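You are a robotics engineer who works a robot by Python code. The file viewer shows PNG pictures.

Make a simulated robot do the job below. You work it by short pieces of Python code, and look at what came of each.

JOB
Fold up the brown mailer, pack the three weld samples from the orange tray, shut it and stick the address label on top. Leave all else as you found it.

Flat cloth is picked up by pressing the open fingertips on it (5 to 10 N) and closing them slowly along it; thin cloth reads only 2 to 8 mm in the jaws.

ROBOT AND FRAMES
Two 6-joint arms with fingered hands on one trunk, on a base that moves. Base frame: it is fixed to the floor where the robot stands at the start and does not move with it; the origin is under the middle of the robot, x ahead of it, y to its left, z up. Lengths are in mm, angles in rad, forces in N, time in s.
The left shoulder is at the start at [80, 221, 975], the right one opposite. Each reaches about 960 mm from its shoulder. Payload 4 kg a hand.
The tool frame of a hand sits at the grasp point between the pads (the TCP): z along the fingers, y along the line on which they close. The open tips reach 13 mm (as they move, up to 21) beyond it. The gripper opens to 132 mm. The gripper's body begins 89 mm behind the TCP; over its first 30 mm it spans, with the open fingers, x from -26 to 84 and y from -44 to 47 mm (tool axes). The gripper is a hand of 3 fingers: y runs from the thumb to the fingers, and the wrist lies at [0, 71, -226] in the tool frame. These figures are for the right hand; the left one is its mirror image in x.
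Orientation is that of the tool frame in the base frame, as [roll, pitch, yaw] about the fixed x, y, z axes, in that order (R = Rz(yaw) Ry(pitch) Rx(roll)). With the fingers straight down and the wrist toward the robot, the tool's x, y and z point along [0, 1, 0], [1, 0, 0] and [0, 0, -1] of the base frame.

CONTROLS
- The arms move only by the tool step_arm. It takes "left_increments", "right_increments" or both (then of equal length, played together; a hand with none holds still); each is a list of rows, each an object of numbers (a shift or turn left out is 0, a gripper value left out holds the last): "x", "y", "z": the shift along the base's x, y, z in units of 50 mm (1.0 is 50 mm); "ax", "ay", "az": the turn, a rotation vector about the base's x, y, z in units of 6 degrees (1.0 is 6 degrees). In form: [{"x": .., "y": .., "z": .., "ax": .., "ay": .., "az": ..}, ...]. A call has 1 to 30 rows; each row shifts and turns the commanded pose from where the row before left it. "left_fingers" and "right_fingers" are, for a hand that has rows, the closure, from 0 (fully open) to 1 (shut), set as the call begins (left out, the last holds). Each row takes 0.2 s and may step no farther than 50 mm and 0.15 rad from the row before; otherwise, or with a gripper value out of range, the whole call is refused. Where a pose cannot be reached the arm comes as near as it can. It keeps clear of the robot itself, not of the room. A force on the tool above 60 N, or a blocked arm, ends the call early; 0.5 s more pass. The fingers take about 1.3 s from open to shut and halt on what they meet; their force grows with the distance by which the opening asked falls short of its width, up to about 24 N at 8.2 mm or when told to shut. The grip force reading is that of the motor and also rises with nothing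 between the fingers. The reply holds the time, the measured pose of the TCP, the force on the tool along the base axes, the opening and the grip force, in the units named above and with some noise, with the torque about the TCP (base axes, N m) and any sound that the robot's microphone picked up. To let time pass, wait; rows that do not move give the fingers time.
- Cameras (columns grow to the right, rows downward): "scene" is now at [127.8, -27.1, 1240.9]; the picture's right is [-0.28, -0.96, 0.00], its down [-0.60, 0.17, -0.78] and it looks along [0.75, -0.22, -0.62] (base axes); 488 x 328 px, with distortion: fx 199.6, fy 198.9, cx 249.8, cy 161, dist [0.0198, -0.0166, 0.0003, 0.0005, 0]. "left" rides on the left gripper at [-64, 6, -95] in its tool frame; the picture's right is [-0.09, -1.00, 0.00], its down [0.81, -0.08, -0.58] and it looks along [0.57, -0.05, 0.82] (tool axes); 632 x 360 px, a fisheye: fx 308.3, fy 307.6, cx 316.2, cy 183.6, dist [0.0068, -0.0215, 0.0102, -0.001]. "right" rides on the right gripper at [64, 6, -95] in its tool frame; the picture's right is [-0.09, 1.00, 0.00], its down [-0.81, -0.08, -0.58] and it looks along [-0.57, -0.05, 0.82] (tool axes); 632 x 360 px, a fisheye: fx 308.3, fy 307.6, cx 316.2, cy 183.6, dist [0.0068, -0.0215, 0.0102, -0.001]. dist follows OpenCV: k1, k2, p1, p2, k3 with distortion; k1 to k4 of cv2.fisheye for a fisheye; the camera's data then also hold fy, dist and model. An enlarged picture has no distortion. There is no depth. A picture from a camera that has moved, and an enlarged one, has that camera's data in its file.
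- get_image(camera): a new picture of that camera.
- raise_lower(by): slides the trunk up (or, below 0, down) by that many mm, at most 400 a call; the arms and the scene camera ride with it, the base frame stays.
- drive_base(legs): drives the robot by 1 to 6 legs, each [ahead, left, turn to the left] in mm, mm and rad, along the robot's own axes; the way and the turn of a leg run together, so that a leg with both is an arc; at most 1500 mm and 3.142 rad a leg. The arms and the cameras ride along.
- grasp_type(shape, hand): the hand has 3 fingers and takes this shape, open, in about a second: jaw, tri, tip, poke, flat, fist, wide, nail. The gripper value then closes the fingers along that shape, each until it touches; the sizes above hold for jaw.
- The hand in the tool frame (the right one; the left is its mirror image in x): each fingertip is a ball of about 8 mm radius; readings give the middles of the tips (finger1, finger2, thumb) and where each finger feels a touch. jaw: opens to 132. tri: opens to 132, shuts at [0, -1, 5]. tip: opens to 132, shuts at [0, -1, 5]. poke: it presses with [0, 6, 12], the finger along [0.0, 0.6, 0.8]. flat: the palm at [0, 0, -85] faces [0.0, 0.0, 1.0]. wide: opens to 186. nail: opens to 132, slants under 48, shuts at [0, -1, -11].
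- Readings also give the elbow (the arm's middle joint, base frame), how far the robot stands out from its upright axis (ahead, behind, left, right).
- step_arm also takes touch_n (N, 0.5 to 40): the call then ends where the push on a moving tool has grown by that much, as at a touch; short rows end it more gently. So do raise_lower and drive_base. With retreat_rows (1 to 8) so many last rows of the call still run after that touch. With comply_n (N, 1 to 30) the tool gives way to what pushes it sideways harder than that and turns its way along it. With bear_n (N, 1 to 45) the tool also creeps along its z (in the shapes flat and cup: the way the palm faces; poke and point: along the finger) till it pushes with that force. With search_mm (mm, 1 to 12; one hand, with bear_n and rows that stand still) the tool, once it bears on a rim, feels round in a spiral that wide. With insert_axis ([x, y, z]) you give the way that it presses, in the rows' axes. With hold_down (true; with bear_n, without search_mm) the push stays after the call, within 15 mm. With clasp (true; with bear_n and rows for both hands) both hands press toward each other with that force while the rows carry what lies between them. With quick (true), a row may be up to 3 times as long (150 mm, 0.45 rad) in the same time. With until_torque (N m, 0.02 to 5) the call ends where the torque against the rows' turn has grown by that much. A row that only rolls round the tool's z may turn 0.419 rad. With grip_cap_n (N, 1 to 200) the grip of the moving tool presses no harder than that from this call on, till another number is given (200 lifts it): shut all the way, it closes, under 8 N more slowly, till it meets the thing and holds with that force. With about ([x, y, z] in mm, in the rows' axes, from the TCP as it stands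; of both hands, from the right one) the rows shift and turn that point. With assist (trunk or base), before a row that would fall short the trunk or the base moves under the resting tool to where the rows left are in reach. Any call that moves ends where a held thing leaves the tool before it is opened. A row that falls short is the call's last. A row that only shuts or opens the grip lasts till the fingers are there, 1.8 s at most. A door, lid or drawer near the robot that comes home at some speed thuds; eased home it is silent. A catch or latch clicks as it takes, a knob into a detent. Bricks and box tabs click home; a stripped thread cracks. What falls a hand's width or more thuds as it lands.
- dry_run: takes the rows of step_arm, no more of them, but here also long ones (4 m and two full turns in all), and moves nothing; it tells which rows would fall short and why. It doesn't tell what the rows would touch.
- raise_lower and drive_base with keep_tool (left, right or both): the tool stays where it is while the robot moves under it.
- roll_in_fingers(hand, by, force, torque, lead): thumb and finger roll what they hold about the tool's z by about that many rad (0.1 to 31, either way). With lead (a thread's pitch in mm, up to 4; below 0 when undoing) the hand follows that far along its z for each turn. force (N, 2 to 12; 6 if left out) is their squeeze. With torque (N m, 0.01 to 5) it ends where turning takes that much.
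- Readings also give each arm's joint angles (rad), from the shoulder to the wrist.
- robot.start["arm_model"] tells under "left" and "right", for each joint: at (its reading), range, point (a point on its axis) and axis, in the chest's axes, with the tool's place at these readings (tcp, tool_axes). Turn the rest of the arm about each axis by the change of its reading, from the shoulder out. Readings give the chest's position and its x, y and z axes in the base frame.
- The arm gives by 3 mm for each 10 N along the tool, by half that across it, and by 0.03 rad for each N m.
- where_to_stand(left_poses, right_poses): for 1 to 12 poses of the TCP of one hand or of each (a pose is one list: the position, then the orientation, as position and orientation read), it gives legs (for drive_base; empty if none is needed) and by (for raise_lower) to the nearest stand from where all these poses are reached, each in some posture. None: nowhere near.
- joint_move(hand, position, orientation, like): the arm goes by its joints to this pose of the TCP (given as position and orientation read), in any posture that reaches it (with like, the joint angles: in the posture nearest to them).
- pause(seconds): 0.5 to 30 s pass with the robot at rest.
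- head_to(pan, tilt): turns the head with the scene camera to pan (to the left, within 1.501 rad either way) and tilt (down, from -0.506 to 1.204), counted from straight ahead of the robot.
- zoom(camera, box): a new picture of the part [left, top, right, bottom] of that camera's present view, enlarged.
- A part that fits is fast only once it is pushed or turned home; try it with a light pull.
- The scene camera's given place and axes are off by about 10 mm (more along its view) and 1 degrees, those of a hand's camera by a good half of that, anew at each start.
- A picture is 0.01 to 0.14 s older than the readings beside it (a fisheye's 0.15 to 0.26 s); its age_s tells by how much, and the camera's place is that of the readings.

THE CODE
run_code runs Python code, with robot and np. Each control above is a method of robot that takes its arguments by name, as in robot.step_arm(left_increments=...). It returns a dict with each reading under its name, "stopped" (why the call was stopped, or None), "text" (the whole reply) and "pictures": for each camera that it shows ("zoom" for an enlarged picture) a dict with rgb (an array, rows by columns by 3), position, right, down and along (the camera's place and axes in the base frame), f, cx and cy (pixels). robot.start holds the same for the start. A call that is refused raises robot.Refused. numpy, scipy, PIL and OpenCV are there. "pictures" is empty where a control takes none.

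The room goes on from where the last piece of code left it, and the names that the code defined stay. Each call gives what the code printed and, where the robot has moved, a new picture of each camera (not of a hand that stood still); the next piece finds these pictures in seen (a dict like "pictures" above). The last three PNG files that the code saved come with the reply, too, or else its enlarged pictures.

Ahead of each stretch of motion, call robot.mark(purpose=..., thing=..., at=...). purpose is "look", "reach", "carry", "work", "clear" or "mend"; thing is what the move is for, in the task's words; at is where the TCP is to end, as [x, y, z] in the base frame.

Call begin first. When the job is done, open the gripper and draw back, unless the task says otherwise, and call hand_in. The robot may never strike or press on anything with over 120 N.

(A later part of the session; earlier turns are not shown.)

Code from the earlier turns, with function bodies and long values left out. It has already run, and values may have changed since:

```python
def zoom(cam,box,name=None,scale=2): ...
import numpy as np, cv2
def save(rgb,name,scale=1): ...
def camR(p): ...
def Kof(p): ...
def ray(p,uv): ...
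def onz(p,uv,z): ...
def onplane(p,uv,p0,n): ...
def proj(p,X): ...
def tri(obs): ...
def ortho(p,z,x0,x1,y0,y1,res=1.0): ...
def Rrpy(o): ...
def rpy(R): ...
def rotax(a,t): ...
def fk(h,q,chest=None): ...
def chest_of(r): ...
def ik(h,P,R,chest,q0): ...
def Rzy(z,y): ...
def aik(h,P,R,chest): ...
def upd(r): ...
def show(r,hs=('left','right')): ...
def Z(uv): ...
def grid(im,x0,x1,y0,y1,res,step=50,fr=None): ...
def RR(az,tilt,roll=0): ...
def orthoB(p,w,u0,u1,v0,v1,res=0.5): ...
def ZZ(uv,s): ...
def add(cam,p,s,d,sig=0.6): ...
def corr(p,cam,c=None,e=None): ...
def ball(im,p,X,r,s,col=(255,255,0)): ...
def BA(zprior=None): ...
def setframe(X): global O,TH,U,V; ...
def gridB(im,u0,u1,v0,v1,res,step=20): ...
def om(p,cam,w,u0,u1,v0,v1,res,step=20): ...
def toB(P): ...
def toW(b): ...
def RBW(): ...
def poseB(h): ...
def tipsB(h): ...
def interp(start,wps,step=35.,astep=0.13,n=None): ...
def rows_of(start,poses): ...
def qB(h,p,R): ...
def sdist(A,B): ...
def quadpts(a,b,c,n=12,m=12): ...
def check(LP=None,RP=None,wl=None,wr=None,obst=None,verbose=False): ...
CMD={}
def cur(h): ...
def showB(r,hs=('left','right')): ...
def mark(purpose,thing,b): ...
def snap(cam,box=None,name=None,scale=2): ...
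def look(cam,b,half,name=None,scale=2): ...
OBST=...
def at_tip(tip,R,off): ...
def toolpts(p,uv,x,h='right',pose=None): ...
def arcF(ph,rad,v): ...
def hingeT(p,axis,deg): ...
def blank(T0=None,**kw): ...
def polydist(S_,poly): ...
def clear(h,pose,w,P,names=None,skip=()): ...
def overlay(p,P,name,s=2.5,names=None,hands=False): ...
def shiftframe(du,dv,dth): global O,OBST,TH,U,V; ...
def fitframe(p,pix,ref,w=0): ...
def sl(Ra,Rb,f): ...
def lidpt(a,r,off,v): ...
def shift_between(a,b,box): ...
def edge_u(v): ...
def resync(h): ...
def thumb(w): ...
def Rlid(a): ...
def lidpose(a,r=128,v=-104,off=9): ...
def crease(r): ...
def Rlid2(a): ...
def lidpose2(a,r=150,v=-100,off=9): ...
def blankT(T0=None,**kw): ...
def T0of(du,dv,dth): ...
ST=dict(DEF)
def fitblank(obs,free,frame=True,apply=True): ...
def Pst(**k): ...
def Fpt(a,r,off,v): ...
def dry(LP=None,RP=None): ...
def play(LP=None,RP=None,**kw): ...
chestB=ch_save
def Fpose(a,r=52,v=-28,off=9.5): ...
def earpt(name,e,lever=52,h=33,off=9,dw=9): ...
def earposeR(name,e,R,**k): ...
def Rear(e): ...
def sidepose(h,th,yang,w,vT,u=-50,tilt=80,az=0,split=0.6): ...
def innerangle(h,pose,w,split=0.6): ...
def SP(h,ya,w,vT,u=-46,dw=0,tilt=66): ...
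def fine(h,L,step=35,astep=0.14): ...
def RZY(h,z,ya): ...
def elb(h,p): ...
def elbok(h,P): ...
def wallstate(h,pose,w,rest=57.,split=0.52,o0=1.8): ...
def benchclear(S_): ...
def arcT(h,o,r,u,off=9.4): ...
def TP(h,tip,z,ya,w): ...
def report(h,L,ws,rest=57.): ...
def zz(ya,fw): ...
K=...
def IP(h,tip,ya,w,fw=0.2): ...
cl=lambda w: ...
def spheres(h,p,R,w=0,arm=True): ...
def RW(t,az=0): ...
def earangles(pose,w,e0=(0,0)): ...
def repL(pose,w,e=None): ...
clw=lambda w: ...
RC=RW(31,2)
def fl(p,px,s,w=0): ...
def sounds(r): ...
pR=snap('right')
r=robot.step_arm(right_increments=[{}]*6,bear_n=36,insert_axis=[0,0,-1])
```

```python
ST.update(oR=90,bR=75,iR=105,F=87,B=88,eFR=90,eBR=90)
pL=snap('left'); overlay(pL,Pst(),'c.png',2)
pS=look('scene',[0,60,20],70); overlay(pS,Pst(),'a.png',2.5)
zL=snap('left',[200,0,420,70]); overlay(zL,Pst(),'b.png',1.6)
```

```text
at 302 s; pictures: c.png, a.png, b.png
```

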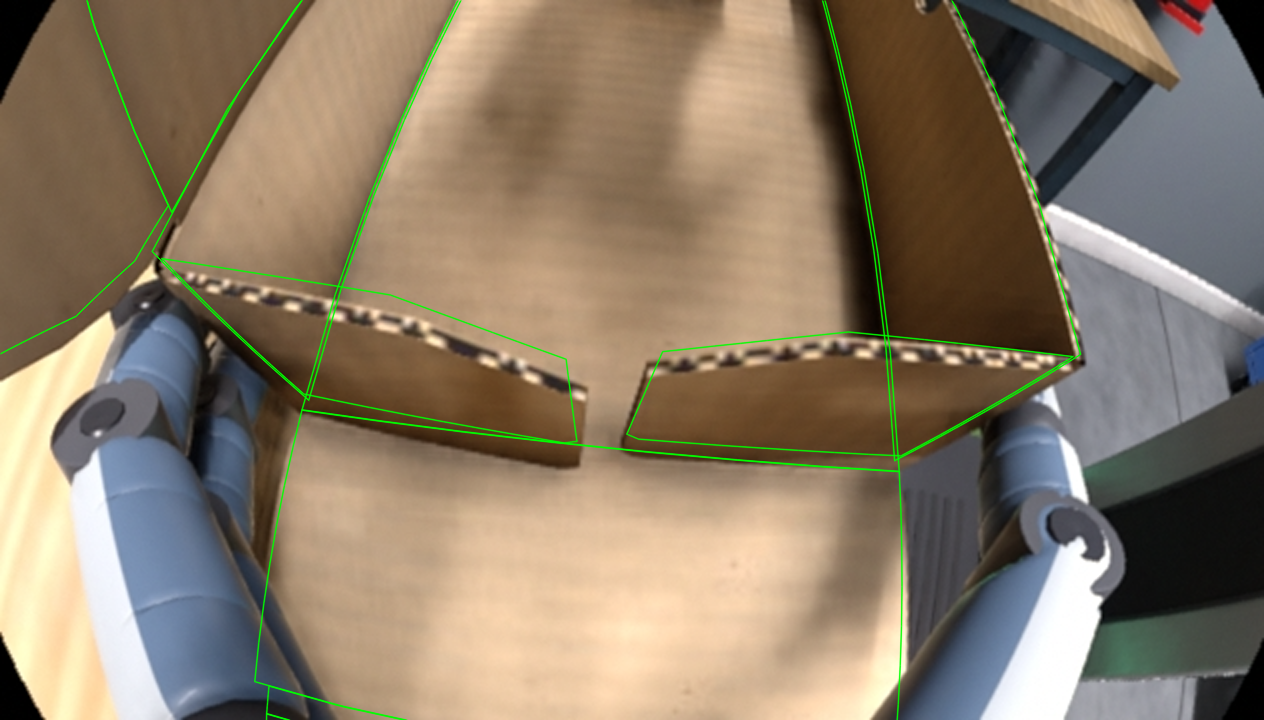

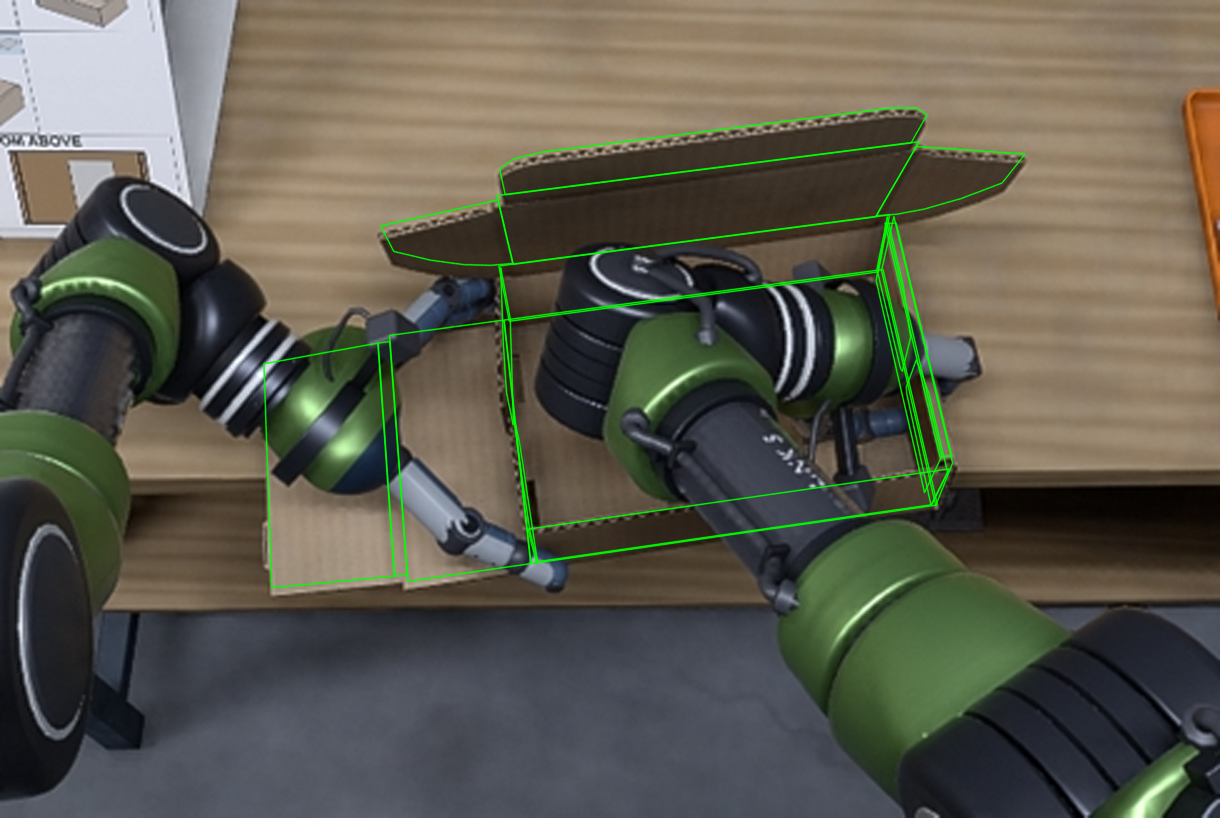

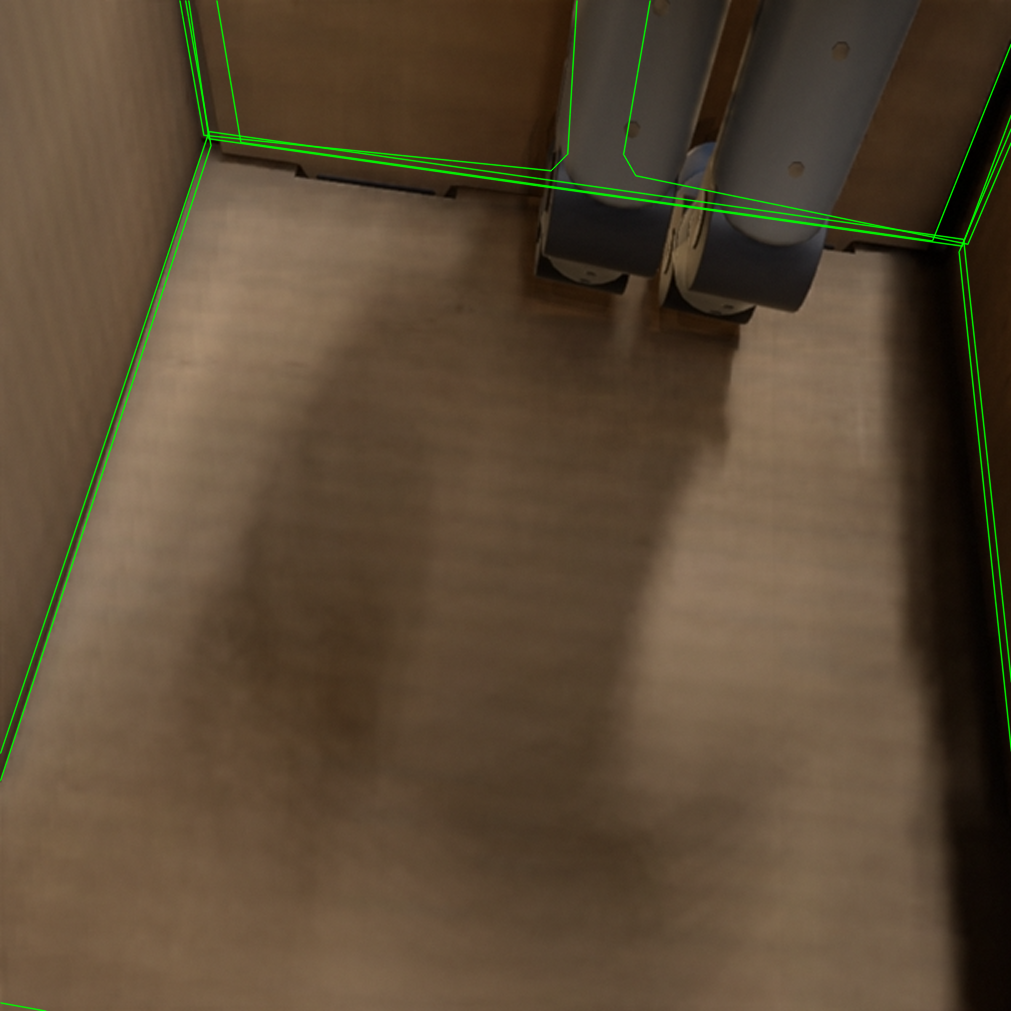

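```python
obs=[(pS,2.5,[('iL',(-67.5,257),(273,596)),('oL',(-75,183),(403,589)),('iL',(67.5,257),(268,364)),('F',(-142,-112),(953,469)),('F',(-142,112),(531,533)),('lid',(288,104),(499,198)),('lid',(288,-104),(916,147))]),
(pL,2,[('base',(75,114),(303,412)),('base',(-75,114),(903,465)),('eBL',(78,181),(578,466)),('eFL',(-78,181),(626,448))]),
(zL,1.6,[('base',(39,-108),(376,186)),('base',(75,-113),(200,141))])]
fitblank(obs,['F','B','eFL','eBL'])
print([round(edge_u(v)) for v in (-112,0,112,165,240)])
def RS(ya,sw,tl=0):
    """left hand: y at angle ya in the v-w plane, z swung by sw from +u toward the wall's inward normal"""
    a,s=np.radians([ya,sw]); y=np.array([0,np.cos(a),np.sin(a)]); n=np.array([0,-np.sin(a),np.cos(a)])
    return Rzy(np.array([np.cos(s),0,0])+np.sin(s)*n,y)
def TL(tip,R,w): return at_tip(tip,R,thumb(w)*[-1,1,1]),R
for ya,sw in ((0,-15),(45,-15),(45,20),(90,20),(90,50),(110,55),(127,65),(153,76)):
    R=RS(ya,sw); print(ya,sw,R[:,2].round(2),R[:,1].round(2),R[:,0].round(2))
for k in K: print(k[1][:,2].round(2),k[1][:,1].round(2))
```

```text
frame [0.1 0.  0.6] {'F': 86.0, 'B': 88.8, 'eFL': 86.0, 'eBL': 82.4} resid mm [2.3, 4.4, 4.2, 1.3, 0.7, 2.2, 2.1, 1.0, 0.5, 1.0, 2.1, 1.9, 0.3]
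[-55, -38, -21, -13, -1]
0 -15 [ 0.97  0.   -0.26] [0. 1. 0.] [-0.26  0.   -0.97]
45 -15 [ 0.97  0.18 -0.18] [0.   0.71 0.71] [-0.26  0.68 -0.68]
45 20 [ 0.94 -0.24  0.24] [-0.    0.71  0.71] [ 0.34  0.66 -0.66]
90 20 [ 0.94 -0.34  0.  ] [0. 0. 1.] [ 0.34  0.94 -0.  ]
90 50 [ 0.64 -0.77  0.  ] [0. 0. 1.] [ 0.77  0.64 -0.  ]
110 55 [ 0.57 -0.77 -0.28] [-0.   -0.34  0.94] [0.82 0.54 0.2 ]
127 65 [ 0.42 -0.72 -0.55] [-0.  -0.6  0.8] [0.91 0.34 0.25]
153 76 [ 0.24 -0.44 -0.86] [ 0.   -0.89  0.45] [0.97 0.11 0.22]
[ 0.93  0.   -0.37] [ 0.12 -0.95  0.3 ]
[ 0.93  0.03 -0.37] [ 0.17 -0.92  0.36]
[ 0.91  0.1  -0.41] [ 0.31 -0.82  0.48]
[ 0.86  0.25 -0.45] [ 0.52 -0.43  0.74]
[ 0.73  0.51 -0.46] [0.41 0.21 0.89]
[ 0.56  0.73 -0.4 ] [0.07 0.44 0.89]
[ 0.42  0.72 -0.55] [0.   0.61 0.8 ]
at 302 s; pictures: none, as the robot has not moved
```

```python
h='left'
def rep2(L,w):
    for k,pose in enumerate(L):
        S_=spheres('left',*pose,w); q,mg=qB('left',*pose); e=elb('left',pose); c=clear('left',pose,w,Pst(),['F','eFL','eBL','B','lid','dL']); c2=clear('left',pose,w,Pst(),['oL','iL'])
        f=S_[[0,9],:3]; rr=np.hypot(f[:,1]-115,f[:,2]); ph=np.degrees(np.arctan2(f[:,2],f[:,1]-115))
        print(k,'T',S_[18,:3].round(0).tolist(),'f u',f[:,0].round(0).tolist(),'r',rr.round(0).tolist(),'phi',ph.round(0).tolist(),'bench %d'%benchclear(S_),min(c,key=c.get),min(c.values()),'flat',min(c2.values()),'hand %d'%sdist(S_,spheres('right',*poseB('right'),10)),'obst %d'%sdist(S_,OBST),'mg %.2f'%mg,None if e is None else (e.round(0).tolist(),q[[4,5,6]].round(1).tolist()))
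KL=[TL((-34,166,-24),RS(0,-14),60),
    TL(arcT(h,2,50,-32),RS(20,-6),60),
    TL(arcT(h,22,50,-30),RS(46,10),60),
    TL(arcT(h,47,50,-28),RS(74,30),60),
    TL(arcT(h,70,50,-26),RS(94,45),60),
    TL(arcT(h,85,50,-24),RS(110,55),60),
    TL(arcT(h,88,50,-22),RS(127,65),60)]
Rf=RS(0,-14)
PA=[(np.array([-1,150,42.]),RC),(np.array([-55,195,50.]),sl(RC,Rf,0.5)),(np.array([-105,205,22.]),sl(RC,Rf,0.9)),(np.array([-104,205,-20.]),Rf)]
rep2(PA,60); rep2(KL,60)
```

```text
0 T [-39.0, 146.0, 40.0] f u [36.0, 37.0] r [49.0, 56.0] phi [37.0, 62.0] bench 23 eBL 16.7 flat 21.4 hand 73 obst 104 mg 0.06 ([272.0, 218.0, -342.0], [0.7, -1.9, -0.5])
1 T [-79.0, 166.0, 46.0] f u [-29.0, -23.0] r [115.0, 118.0] phi [20.0, 32.0] bench 40 F 45.6 flat 31.5 hand 114 obst 195 mg 0.37 ([57.0, 182.0, -372.0], [1.1, -1.6, -0.4])
2 T [-107.0, 167.0, 20.0] f u [-98.0, -92.0] r [128.0, 130.0] phi [5.0, 15.0] bench 89 F 55.5 flat 23.5 hand 144 obst 250 mg 0.66 ([-31.0, 208.0, -349.0], [2.0, -0.9, -0.7])
3 T [-101.0, 167.0, -21.0] f u [-103.0, -97.0] r [132.0, 128.0] phi [-14.0, -4.0] bench 80 F 56.3 flat 22.0 hand 166 obst 252 mg 0.80 ([40.0, 260.0, -366.0], [-0.1, 0.8, 1.8])
0 T [-35.0, 167.0, -24.0] f u [-37.0, -31.0] r [132.0, 128.0] phi [-16.0, -6.0] bench 14 F 38.0 flat -5.5 hand 133 obst 188 mg 0.76 ([72.0, 216.0, -375.0], [-0.6, 0.9, 2.0])
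1 T [-33.0, 166.0, -8.0] f u [-33.0, -31.0] r [126.0, 122.0] phi [3.0, 14.0] bench 12 F 34.9 flat -4.0 hand 109 obst 190 mg 0.86 ([50.0, 233.0, -371.0], [-0.4, 0.6, 1.6])
2 T [-31.0, 166.0, 10.0] f u [-28.0, -32.0] r [125.0, 119.0] phi [27.0, 37.0] bench 13 eFL 43.5 flat -10.1 hand 109 obst 196 mg 0.84 ([38.0, 230.0, -369.0], [-0.5, 0.5, 1.2])
3 T [-28.0, 157.0, 30.0] f u [-22.0, -34.0] r [123.0, 118.0] phi [54.0, 64.0] bench 27 eFL 34.2 flat 4.4 hand 68 obst 222 mg 0.78 ([12.0, 212.0, -363.0], [1.7, -0.5, -1.7])
4 T [-26.0, 142.0, 44.0] f u [-17.0, -34.0] r [123.0, 119.0] phi [76.0, 84.0] bench 38 eFL 18.7 flat 27.3 hand 29 obst 233 mg 0.75 ([3.0, 212.0, -361.0], [0.9, -0.6, -1.4])
5 T [-24.0, 129.0, 49.0] f u [-14.0, -33.0] r [123.0, 119.0] phi [93.0, 99.0] bench 43 eFL 6.1 flat 41.5 hand 9 obst 238 mg 0.77 ([12.0, 224.0, -363.0], [0.4, -0.8, -1.1])
6 T [-22.0, 126.0, 50.0] f u [-11.0, -32.0] r [117.0, 114.0] phi [105.0, 110.0] bench 44 eFL 3.0 flat 42.2 hand -1 obst 235 mg 0.82 ([42.0, 228.0, -370.0], [0.1, -1.1, -0.9])
at 302 s; pictures: none, as the robot has not moved
```

```python
def qneg(h,p,R):
    so=[t for t in aik(h,p,R,chestB()) if t[0][5]<0]
    return so[0] if so else (None,-9)
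Rw=lambda d:rotax([0,0,1],np.radians(d))
HR=IP('right',(-12,125,9),181,57,0.15)
def rep2(L,w,other=None,wo=57):
    other=other or HR
    for k,pose in enumerate(L):
        S_=spheres('left',*pose,w); q,mg=qneg('left',*pose); e=elb('left',pose); c=clear('left',pose,w,Pst(),['F','eFL','eBL','B','lid','dL']); c2=clear('left',pose,w,Pst(),['oL','iL'])
        f=S_[[0,9],:3]; rr=np.hypot(f[:,1]-115,f[:,2]); ph=np.degrees(np.arctan2(f[:,2],f[:,1]-115))
        print(k,'T',S_[18,:3].round(0).tolist(),'f u',f[:,0].round(0).tolist(),'r',rr.round(0).tolist(),'phi',ph.round(0).tolist(),'bench %d'%benchclear(S_),min(c,key=c.get),min(c.values()),'flat',min(c2.values()),'hand %d'%sdist(S_,spheres('right',*other,wo)),'mg %.2f'%mg,None if e is None else (e.round(0).tolist(),q[[4,5,6]].round(1).tolist()))
KL=[TL((-42,165,-25),Rw(-14)@RS(0,-18),60),
    TL(arcT(h,2,48,-39),Rw(-14)@RS(20,-12),60),
    TL(arcT(h,22,47,-34),Rw(-12)@RS(46,0),60),
    TL(arcT(h,47,47,-29),Rw(-8)@RS(74,22),60),
    TL(arcT(h,70,47,-26),Rw(-3)@RS(94,42),60),
    TL(arcT(h,85,48,-23),RS(110,55),60),
    TL(arcT(h,87.5,50,-21),RS(127,65),60)]
Rf=Rw(-24)@RS(0,-20)
PA=[(np.array([-3,148,42.]),RC),(np.array([-55,190,50.]),sl(RC,Rf,0.55)),(np.array([-108,200,24.]),sl(RC,Rf,0.95)),(np.array([-107,200,-24.]),Rf)]
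rep2(PA,60); rep2(KL,60)
print(clear('right',HR,57,Pst(),['F','oR','iR','bR','lid','dR','base']), benchclear(spheres('right',*HR,57)), spheres('right',*HR,57)[[0,9,18]].round(1))
```

```text
0 T [-41.0, 144.0, 40.0] f u [34.0, 35.0] r [47.0, 56.0] phi [39.0, 64.0] bench 23 eBL 14.4 flat 21.4 hand 148 mg 0.06 ([269.0, 217.0, -343.0], [0.7, -1.9, -0.5])
1 T [-83.0, 165.0, 48.0] f u [-26.0, -20.0] r [106.0, 108.0] phi [21.0, 34.0] bench 36 F 44.9 flat 30.3 hand 186 mg 0.24 ([83.0, 193.0, -376.0], [1.1, -1.8, -0.3])
2 T [-122.0, 165.0, 23.0] f u [-91.0, -83.0] r [119.0, 119.0] phi [5.0, 16.0] bench 80 F 62.4 flat 16.9 hand 209 mg 0.55 ([5.0, 150.0, -357.0], [1.3, -1.5, -0.5])
3 T [-119.0, 164.0, -25.0] f u [-92.0, -84.0] r [125.0, 117.0] phi [-17.0, -7.0] bench 73 F 65.2 flat 12.9 hand 216 mg 0.64 ([39.0, 170.0, -368.0], [1.4, -1.4, -0.6])
0 T [-43.0, 166.0, -25.0] f u [-27.0, -20.0] r [130.0, 124.0] phi [-16.0, -6.0] bench 10 F 48.4 flat -10.1 hand 200 mg 0.85 ([70.0, 199.0, -375.0], [1.8, -1.1, -0.7])
1 T [-40.0, 165.0, -8.0] f u [-23.0, -20.0] r [123.0, 117.0] phi [3.0, 14.0] bench 14 F 43.2 flat -6.0 hand 181 mg 0.83 ([30.0, 208.0, -368.0], [1.8, -0.8, -0.9])
2 T [-35.0, 163.0, 9.0] f u [-21.0, -24.0] r [121.0, 115.0] phi [27.0, 38.0] bench 16 eFL 41.0 flat -6.4 hand 166 mg 0.78 ([16.0, 223.0, -364.0], [1.9, -0.5, -1.4])
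3 T [-29.0, 155.0, 28.0] f u [-20.0, -32.0] r [120.0, 115.0] phi [54.0, 64.0] bench 25 eFL 32.2 flat 4.0 hand 149 mg 0.77 ([10.0, 213.0, -363.0], [1.6, -0.5, -1.6])
4 T [-26.0, 141.0, 41.0] f u [-17.0, -34.0] r [120.0, 116.0] phi [77.0, 84.0] bench 36 eFL 17.7 flat 24.4 hand 111 mg 0.76 ([4.0, 212.0, -361.0], [0.9, -0.6, -1.4])
5 T [-23.0, 129.0, 47.0] f u [-13.0, -32.0] r [121.0, 117.0] phi [93.0, 99.0] bench 41 eFL 5.8 flat 39.5 hand 89 mg 0.78 ([13.0, 223.0, -363.0], [0.4, -0.8, -1.1])
6 T [-21.0, 127.0, 50.0] f u [-10.0, -31.0] r [117.0, 113.0] phi [105.0, 110.0] bench 43 eFL 3.3 flat 42.1 hand 76 mg 0.82 ([43.0, 227.0, -370.0], [0.1, -1.1, -1.0])
{'F': 21.9, 'oR': 1.6, 'iR': 6.8, 'bR': 3.3, 'lid': 25.5, 'dR': 50.5, 'base': -2.3} -0.5654551239050178 [[ -23.5  -51.6    5.7    8. ]
 [   0.2  -51.6    9.3    8. ]
 [ -11.8 -123.8    9.8    8. ]]
at 302 s; pictures: none, as the robot has not moved
```

```python
p,Rr=poseB('right'); CMD['right']=(p+[0.5,-0.7,-11],Rr)
HR=IP('right',(-12,126.5,22),186,57,0.12)
RP=fine('right',[(p+[0,2,8],Rr,2),(*HR,4)]); assert dry(None,RP)
mark('work','hold the mailer floor down',HR[0]+[0,0,-6])
r=play(None,RP,rf=cl(57))
r=robot.step_arm(right_increments=[{}]*5,bear_n=18,hold_down=True,insert_axis=[0,0,-1]); showB(r); CMD.pop('right',None)
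zL=snap('left',[200,0,420,70],'a.png',1.6)
pR=snap('right'); overlay(pR,Pst(),'b.png',2)
```

```text
R [-16.6, -93.8, 21.5] z [0.12, -0.1, -0.99] y [-0.01, 1.0, -0.1] F [-0.2, 0.1, -0.4] w 57.8 g 0.1 tips [[-28.6, -57.0, 11.9], [-4.4, -58.2, 14.5], [-16.1, -131.2, 21.4]]
  | left_touch: [[-11.6, 74.5, -15.9], [10.1, 73.3, -1.8], [-2.6, -77.1, -15.3]]
L [0.4, 99.9, 29.1] z [0.02, -0.86, -0.52] y [1.0, 0.03, -0.0] F [1.4, 0.4, 0.7] w 158.1 g 6.0 tips [[84.6, 96.9, 39.9], [81.9, 107.1, 18.1], [-88.8, 102.1, 31.6]]
R [-16.3, -91.7, 17.5] z [0.11, -0.08, -0.99] y [-0.01, 1.0, -0.08] F [-2.6, 1.1, 17.8] w 57.5 g 0.1 tips [[-28.2, -57.4, 10.0], [-4.3, -56.0, 11.0], [-15.8, -129.1, 16.8]]
  | left_mean force: [1.07, 0.07, 0.26]
  | left_touch: [[-12.0, 74.0, -15.3], [10.7, 74.8, -2.2], [-1.7, -75.5, -13.8]]
  | right_mean force: [-2.53, 0.78, 13.94]
  | right_still pressing with: 18
  | right_touch: [[15.9, 35.1, 13.4], -, -]
at 306 s; pictures: scene, right, a.png, b.png
```

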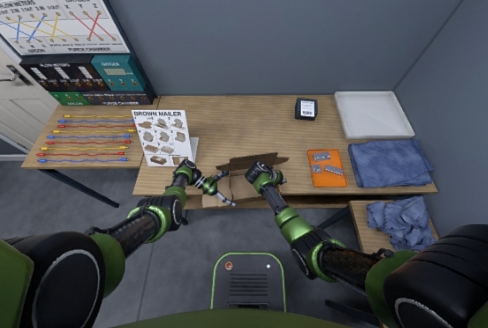

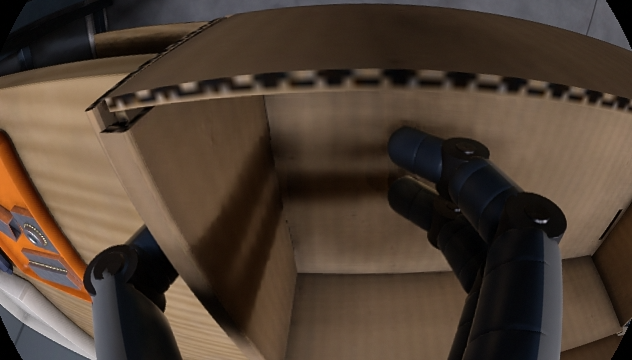

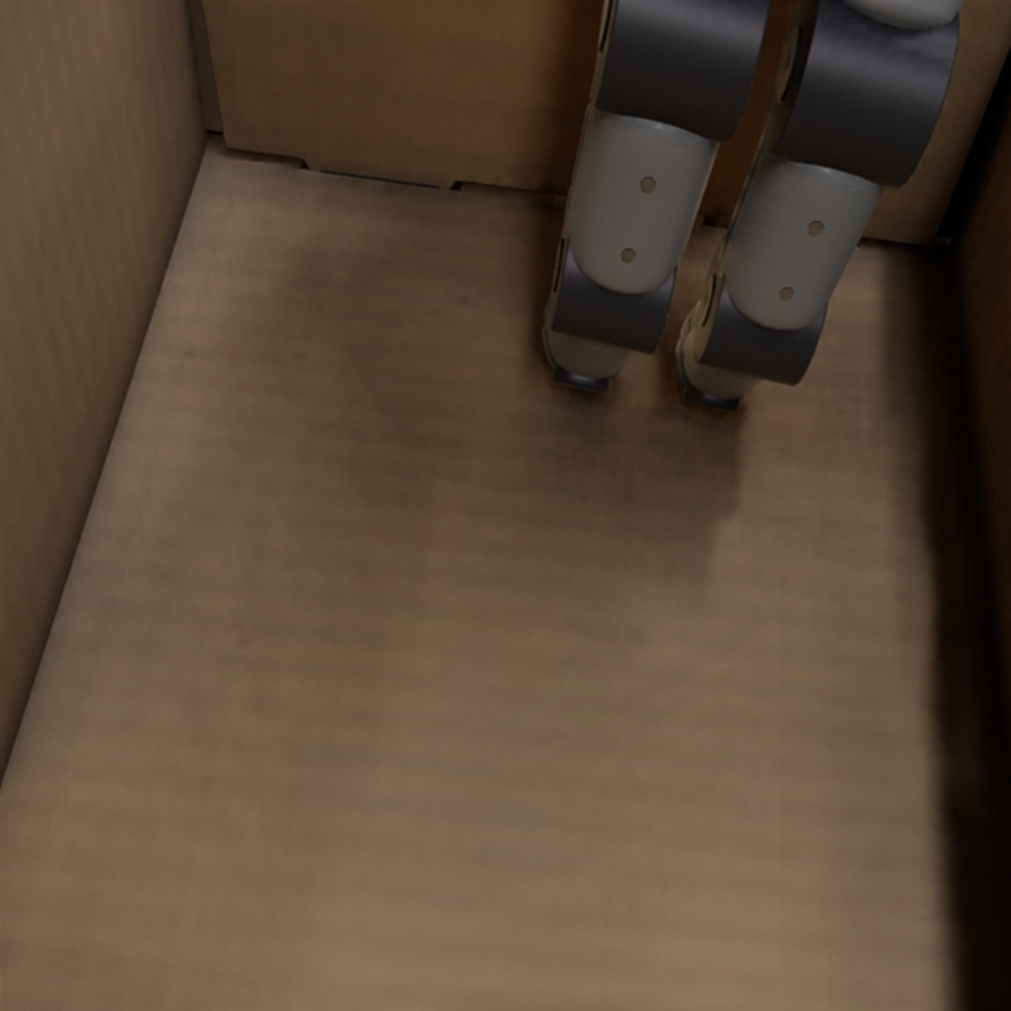

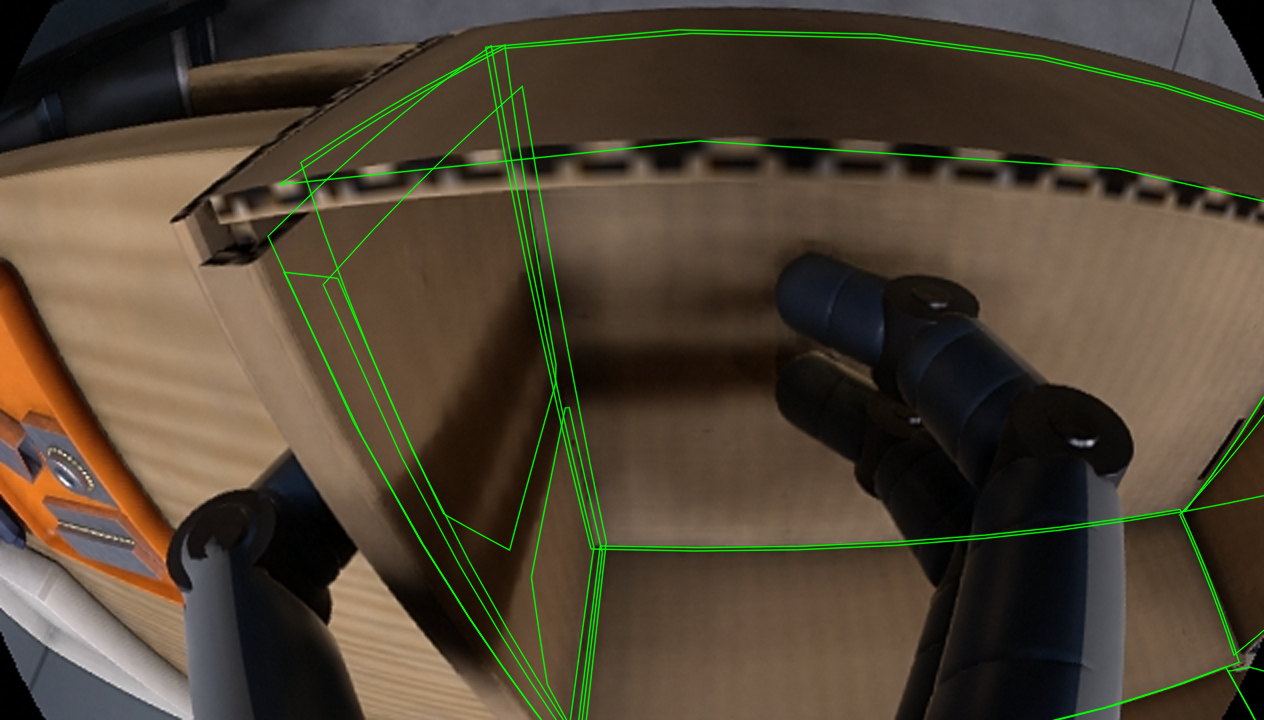

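```python
resync('left')
mark('clear','front and back walls of the mailer',[-3,146,40])
LP=fine('left',[(cur('left')[0]+[0,4,1],RC,2),((-3,146,40),RC,3)]); assert dry(LP)
r=play(LP,None,lf=0.0,grip_cap_n=200,quiet=True)
r=robot.grasp_type(shape='jaw',hand='left'); upd(r); resync('left')
LP=fine('left',[PA[1],PA[2],(*PA[3],3)],step=30,astep=0.14); print(len(LP)); assert dry(LP)
mark('reach','left side wall of the mailer',PA[3][0])
r=play(LP,None,lf=cl(60)); showB(r,('right',))
pL=snap('left'); overlay(pL,Pst(),'c.png',2)
pS=look('scene',[0,60,20],70); overlay(pS,Pst(),'a.png',2.5)
pR=snap('right'); overlay(pR,Pst(),'b.png',2)
```

```text
12
L [-106.7, 198.2, -24.0] z [0.86, -0.38, -0.34] y [0.41, 0.91, 0.0] F [0.0, 0.0, -0.5] w 60.2 g 0.1 tips [[-83.3, 229.5, -14.5], [-90.4, 233.1, -36.6], [-119.3, 160.8, -25.4]]
  | right_still pressing with: 18
  | right_touch: [[16.9, 37.3, 13.9], -, -]
R [-16.8, -92.7, 18.8] z [0.11, -0.08, -0.99] y [-0.01, 1.0, -0.08] F [-1.4, -2.6, 19.4] w 57.2 g 0.0 tips [[-28.7, -58.2, 9.6], [-4.7, -57.1, 12.3], [-16.3, -130.1, 18.2]]
  | right_still pressing with: 18
  | right_touch: [[16.9, 37.3, 13.9], -, -]
at 313 s; pictures: scene, left, c.png, a.png, b.png
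```

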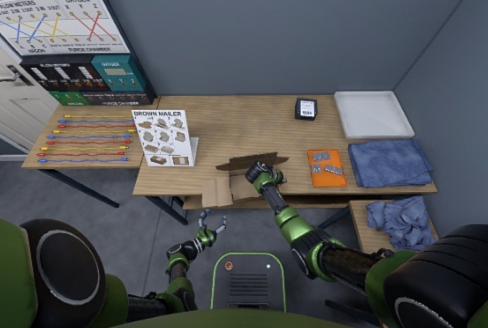

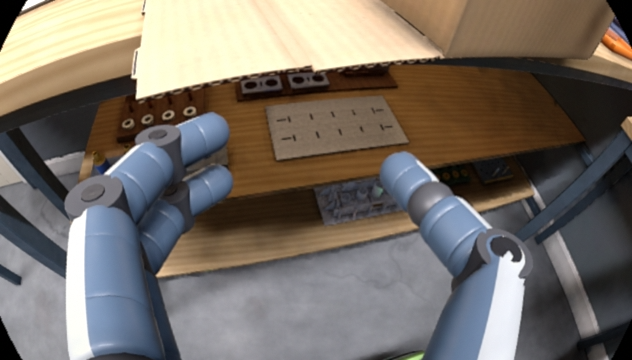

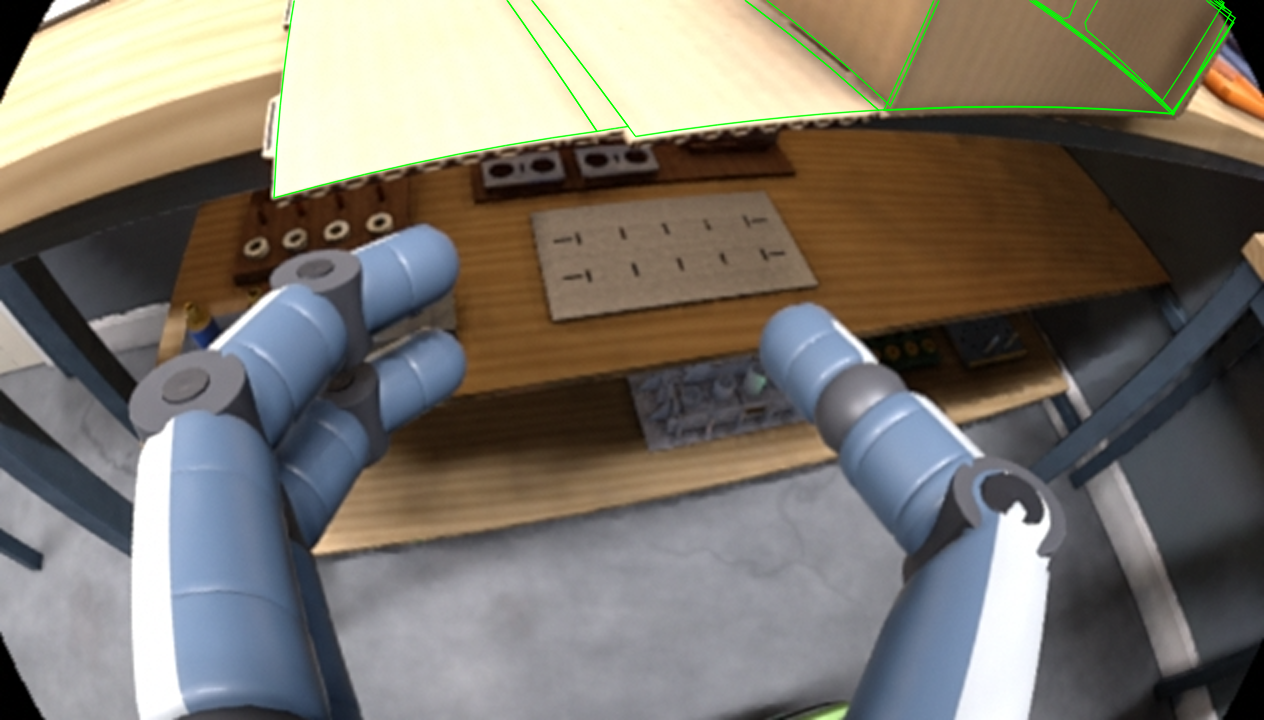

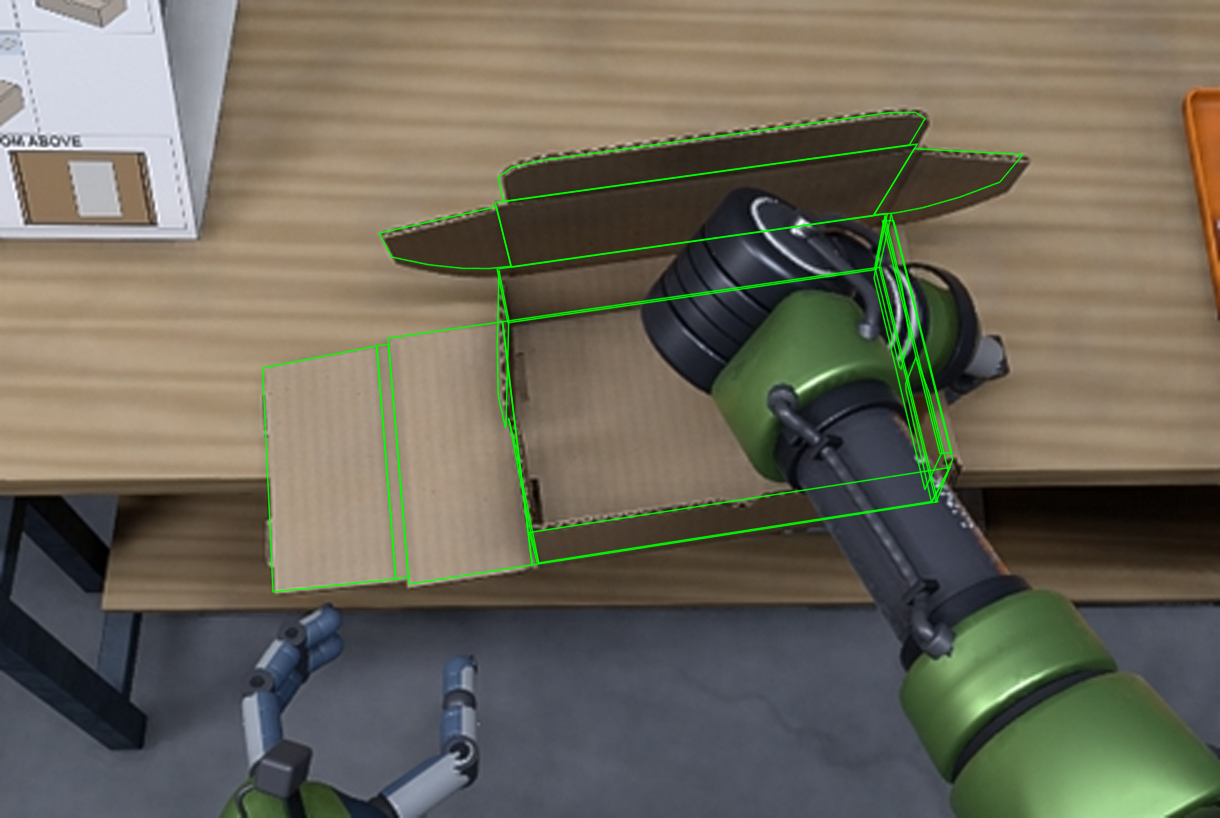

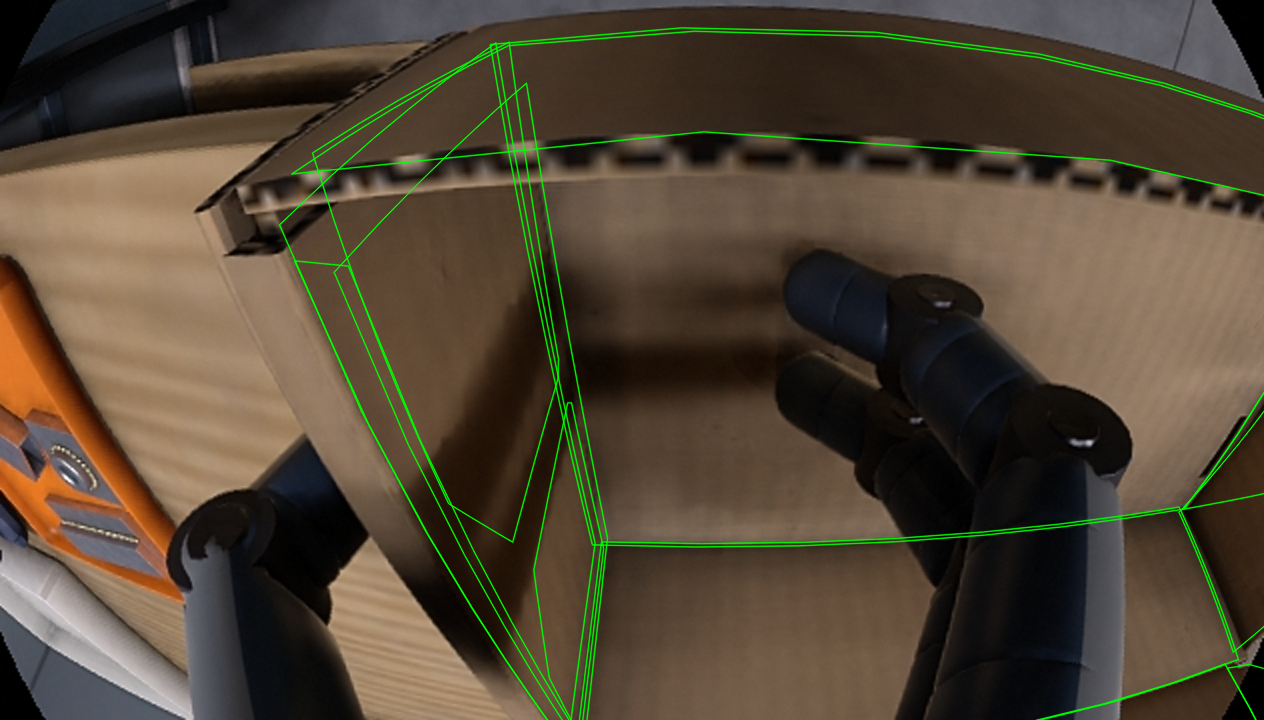

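```python
resync('left')
K0=(KL[0][0]+np.array([-2,0,-7]),KL[0][1])
LP=fine('left',[(*K0,3),(*KL[1],3),(*KL[2],3)],step=25,astep=0.11); assert dry(LP+interp(KL[2],KL[3:],astep=0.14)[::2])
mark('work','left side wall of the mailer',KL[-1][0])
r=play(LP,None); showB(r,('right',))
ST.update(oL=28,bL=8,iL=8)
pL=snap('left'); overlay(pL,Pst(),'c.png',2)
pS=look('scene',[0,60,20],70); overlay(pS,Pst(),'a.png',2.5)
zR=snap('right',[500,130,632,340],'b.png',1.6)
```

```text
L [-30.8, 189.8, 36.5] z [0.98, -0.21, -0.0] y [0.15, 0.68, 0.72] F [-0.4, 1.5, -1.6] w 59.5 g 0.1 tips [[-21.9, 204.8, 71.2], [-18.5, 223.1, 56.1], [-32.5, 162.3, 8.2]]
  | left_touch: [[-18.2, 35.2, 5.5], -, -]
  | right_still pressing with: 18
  | right_touch: [[16.3, 38.0, 14.0], -, -]
R [-16.3, -94.8, 18.4] z [0.11, -0.08, -0.99] y [-0.01, 1.0, -0.08] F [-1.5, -2.2, 16.7] w 57.9 g 0.0 tips [[-28.4, -58.6, 9.7], [-4.2, -59.2, 11.8], [-15.8, -132.2, 17.8]]
  | left_touch: [[-18.2, 35.2, 5.5], -, -]
  | right_still pressing with: 18
  | right_touch: [[16.3, 38.0, 14.0], -, -]
at 316 s; pictures: scene, left, c.png, a.png, b.png
```

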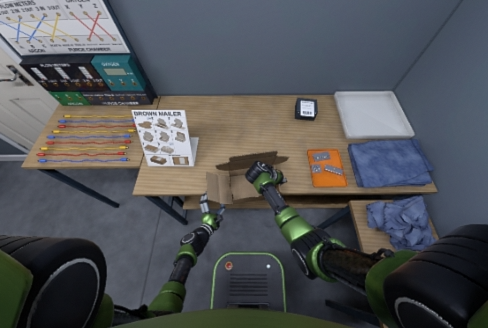

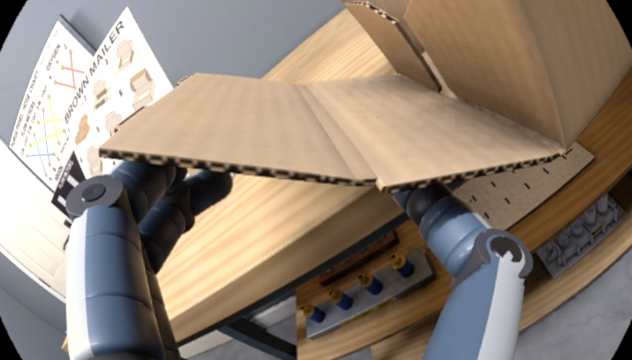

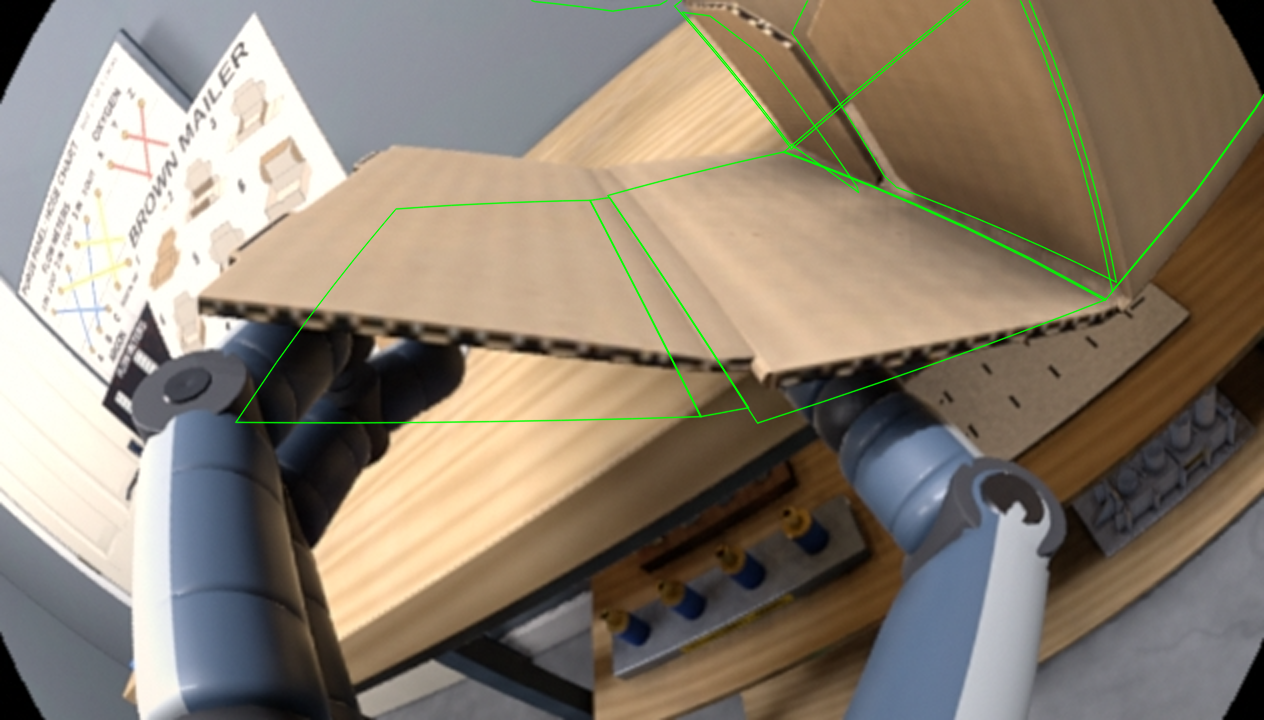

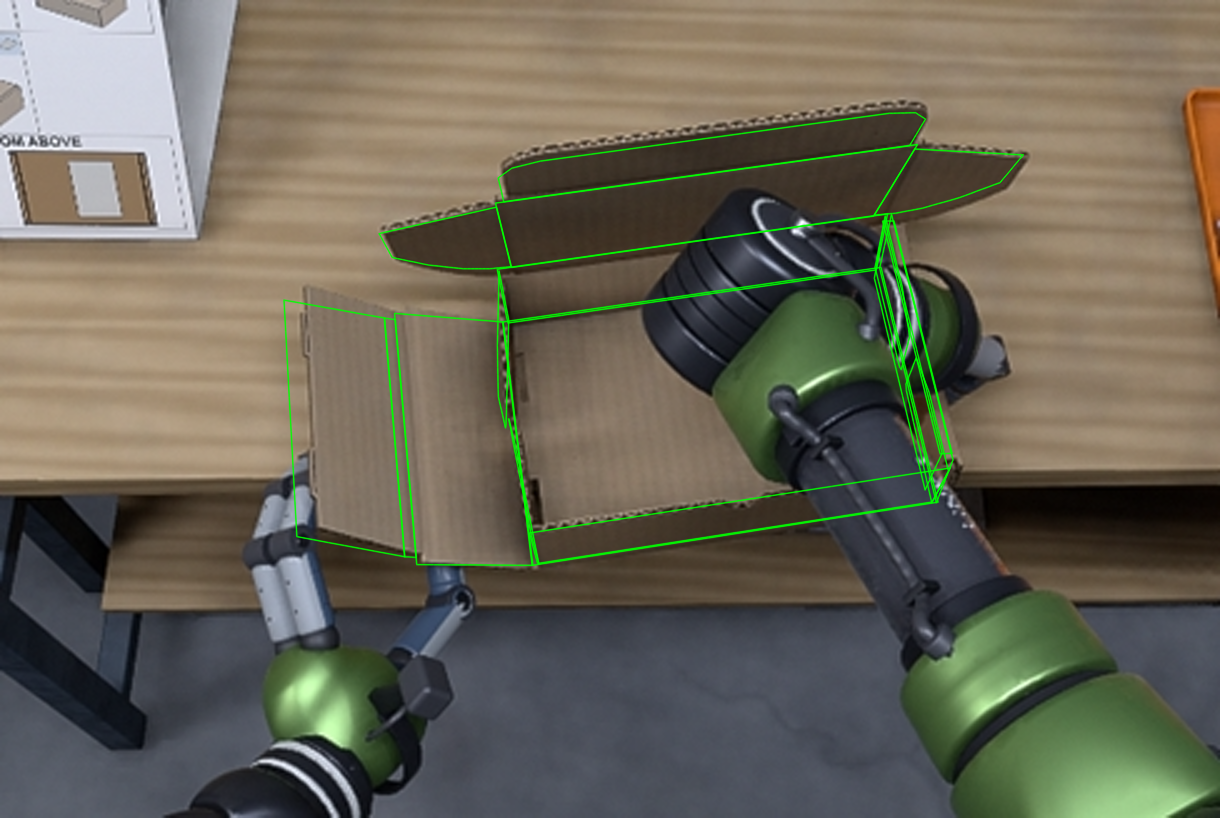

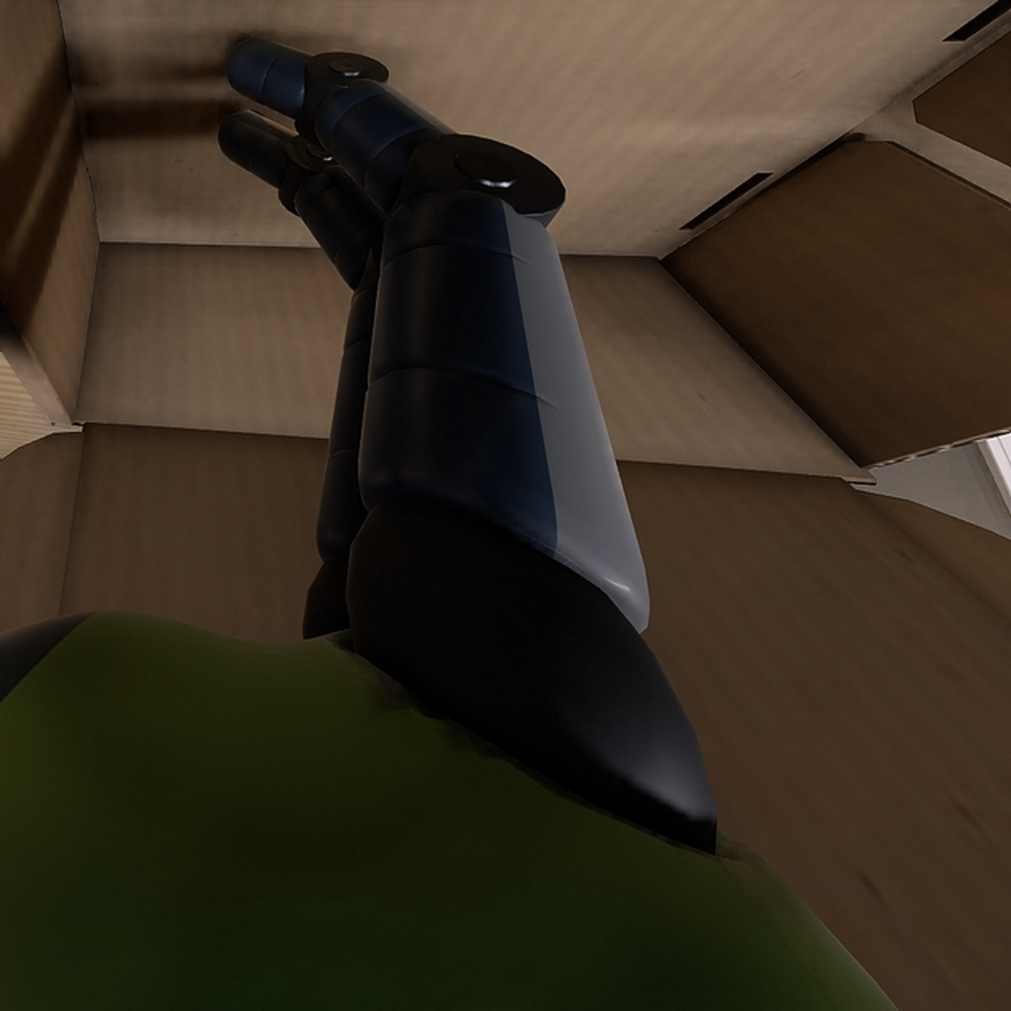

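```python
KK=[(p+np.array([0,-1.5,0]),R) for p,R in KL[3:]]
LP=fine('left',[(p,R,2) for p,R in KK],step=25,astep=0.12); assert dry(LP)
r=play(LP,None); showB(r,('right',))
ST.update(oL=90,bL=32,iL=30,eFL=90,eBL=90)
pL=snap('left'); overlay(pL,Pst(),'c.png',2)
pS=look('scene',[0,60,20],70); overlay(pS,Pst(),'a.png',2.5)
zR=snap('right',[540,130,632,340],'b.png',1.6)
```

```text
L [-24.1, 118.3, 89.8] z [0.42, -0.76, -0.5] y [-0.01, -0.55, 0.83] F [-0.7, 39.0, 14.5] w 55.8 g 0.0 tips [[-33.2, 94.2, 110.0], [-11.1, 99.7, 119.4], [-21.9, 136.9, 55.0]]
  | left_touch: [[-15.8, 28.2, 13.0], [10.0, 55.7, -10.4], -]
  | right_still pressing with: 18
  | right_touch: [[16.4, 15.7, 9.8], [-6.6, 19.6, 11.5], [-0.5, -48.3, -33.7]]
R [-16.6, -98.4, 23.9] z [0.12, -0.08, -0.99] y [-0.01, 1.0, -0.09] F [2.5, -25.3, 15.0] w 55.1 g 1.6 tips [[-28.5, -79.7, 20.1], [-4.7, -76.3, 21.7], [-16.5, -144.8, 23.7]]
  | left_touch: [[-15.8, 28.2, 13.0], [10.0, 55.7, -10.4], -]
  | right_still pressing with: 18
  | right_touch: [[16.4, 15.7, 9.8], [-6.6, 19.6, 11.5], [-0.5, -48.3, -33.7]]
at 319 s; pictures: scene, right, left, c.png, a.png, b.png
```

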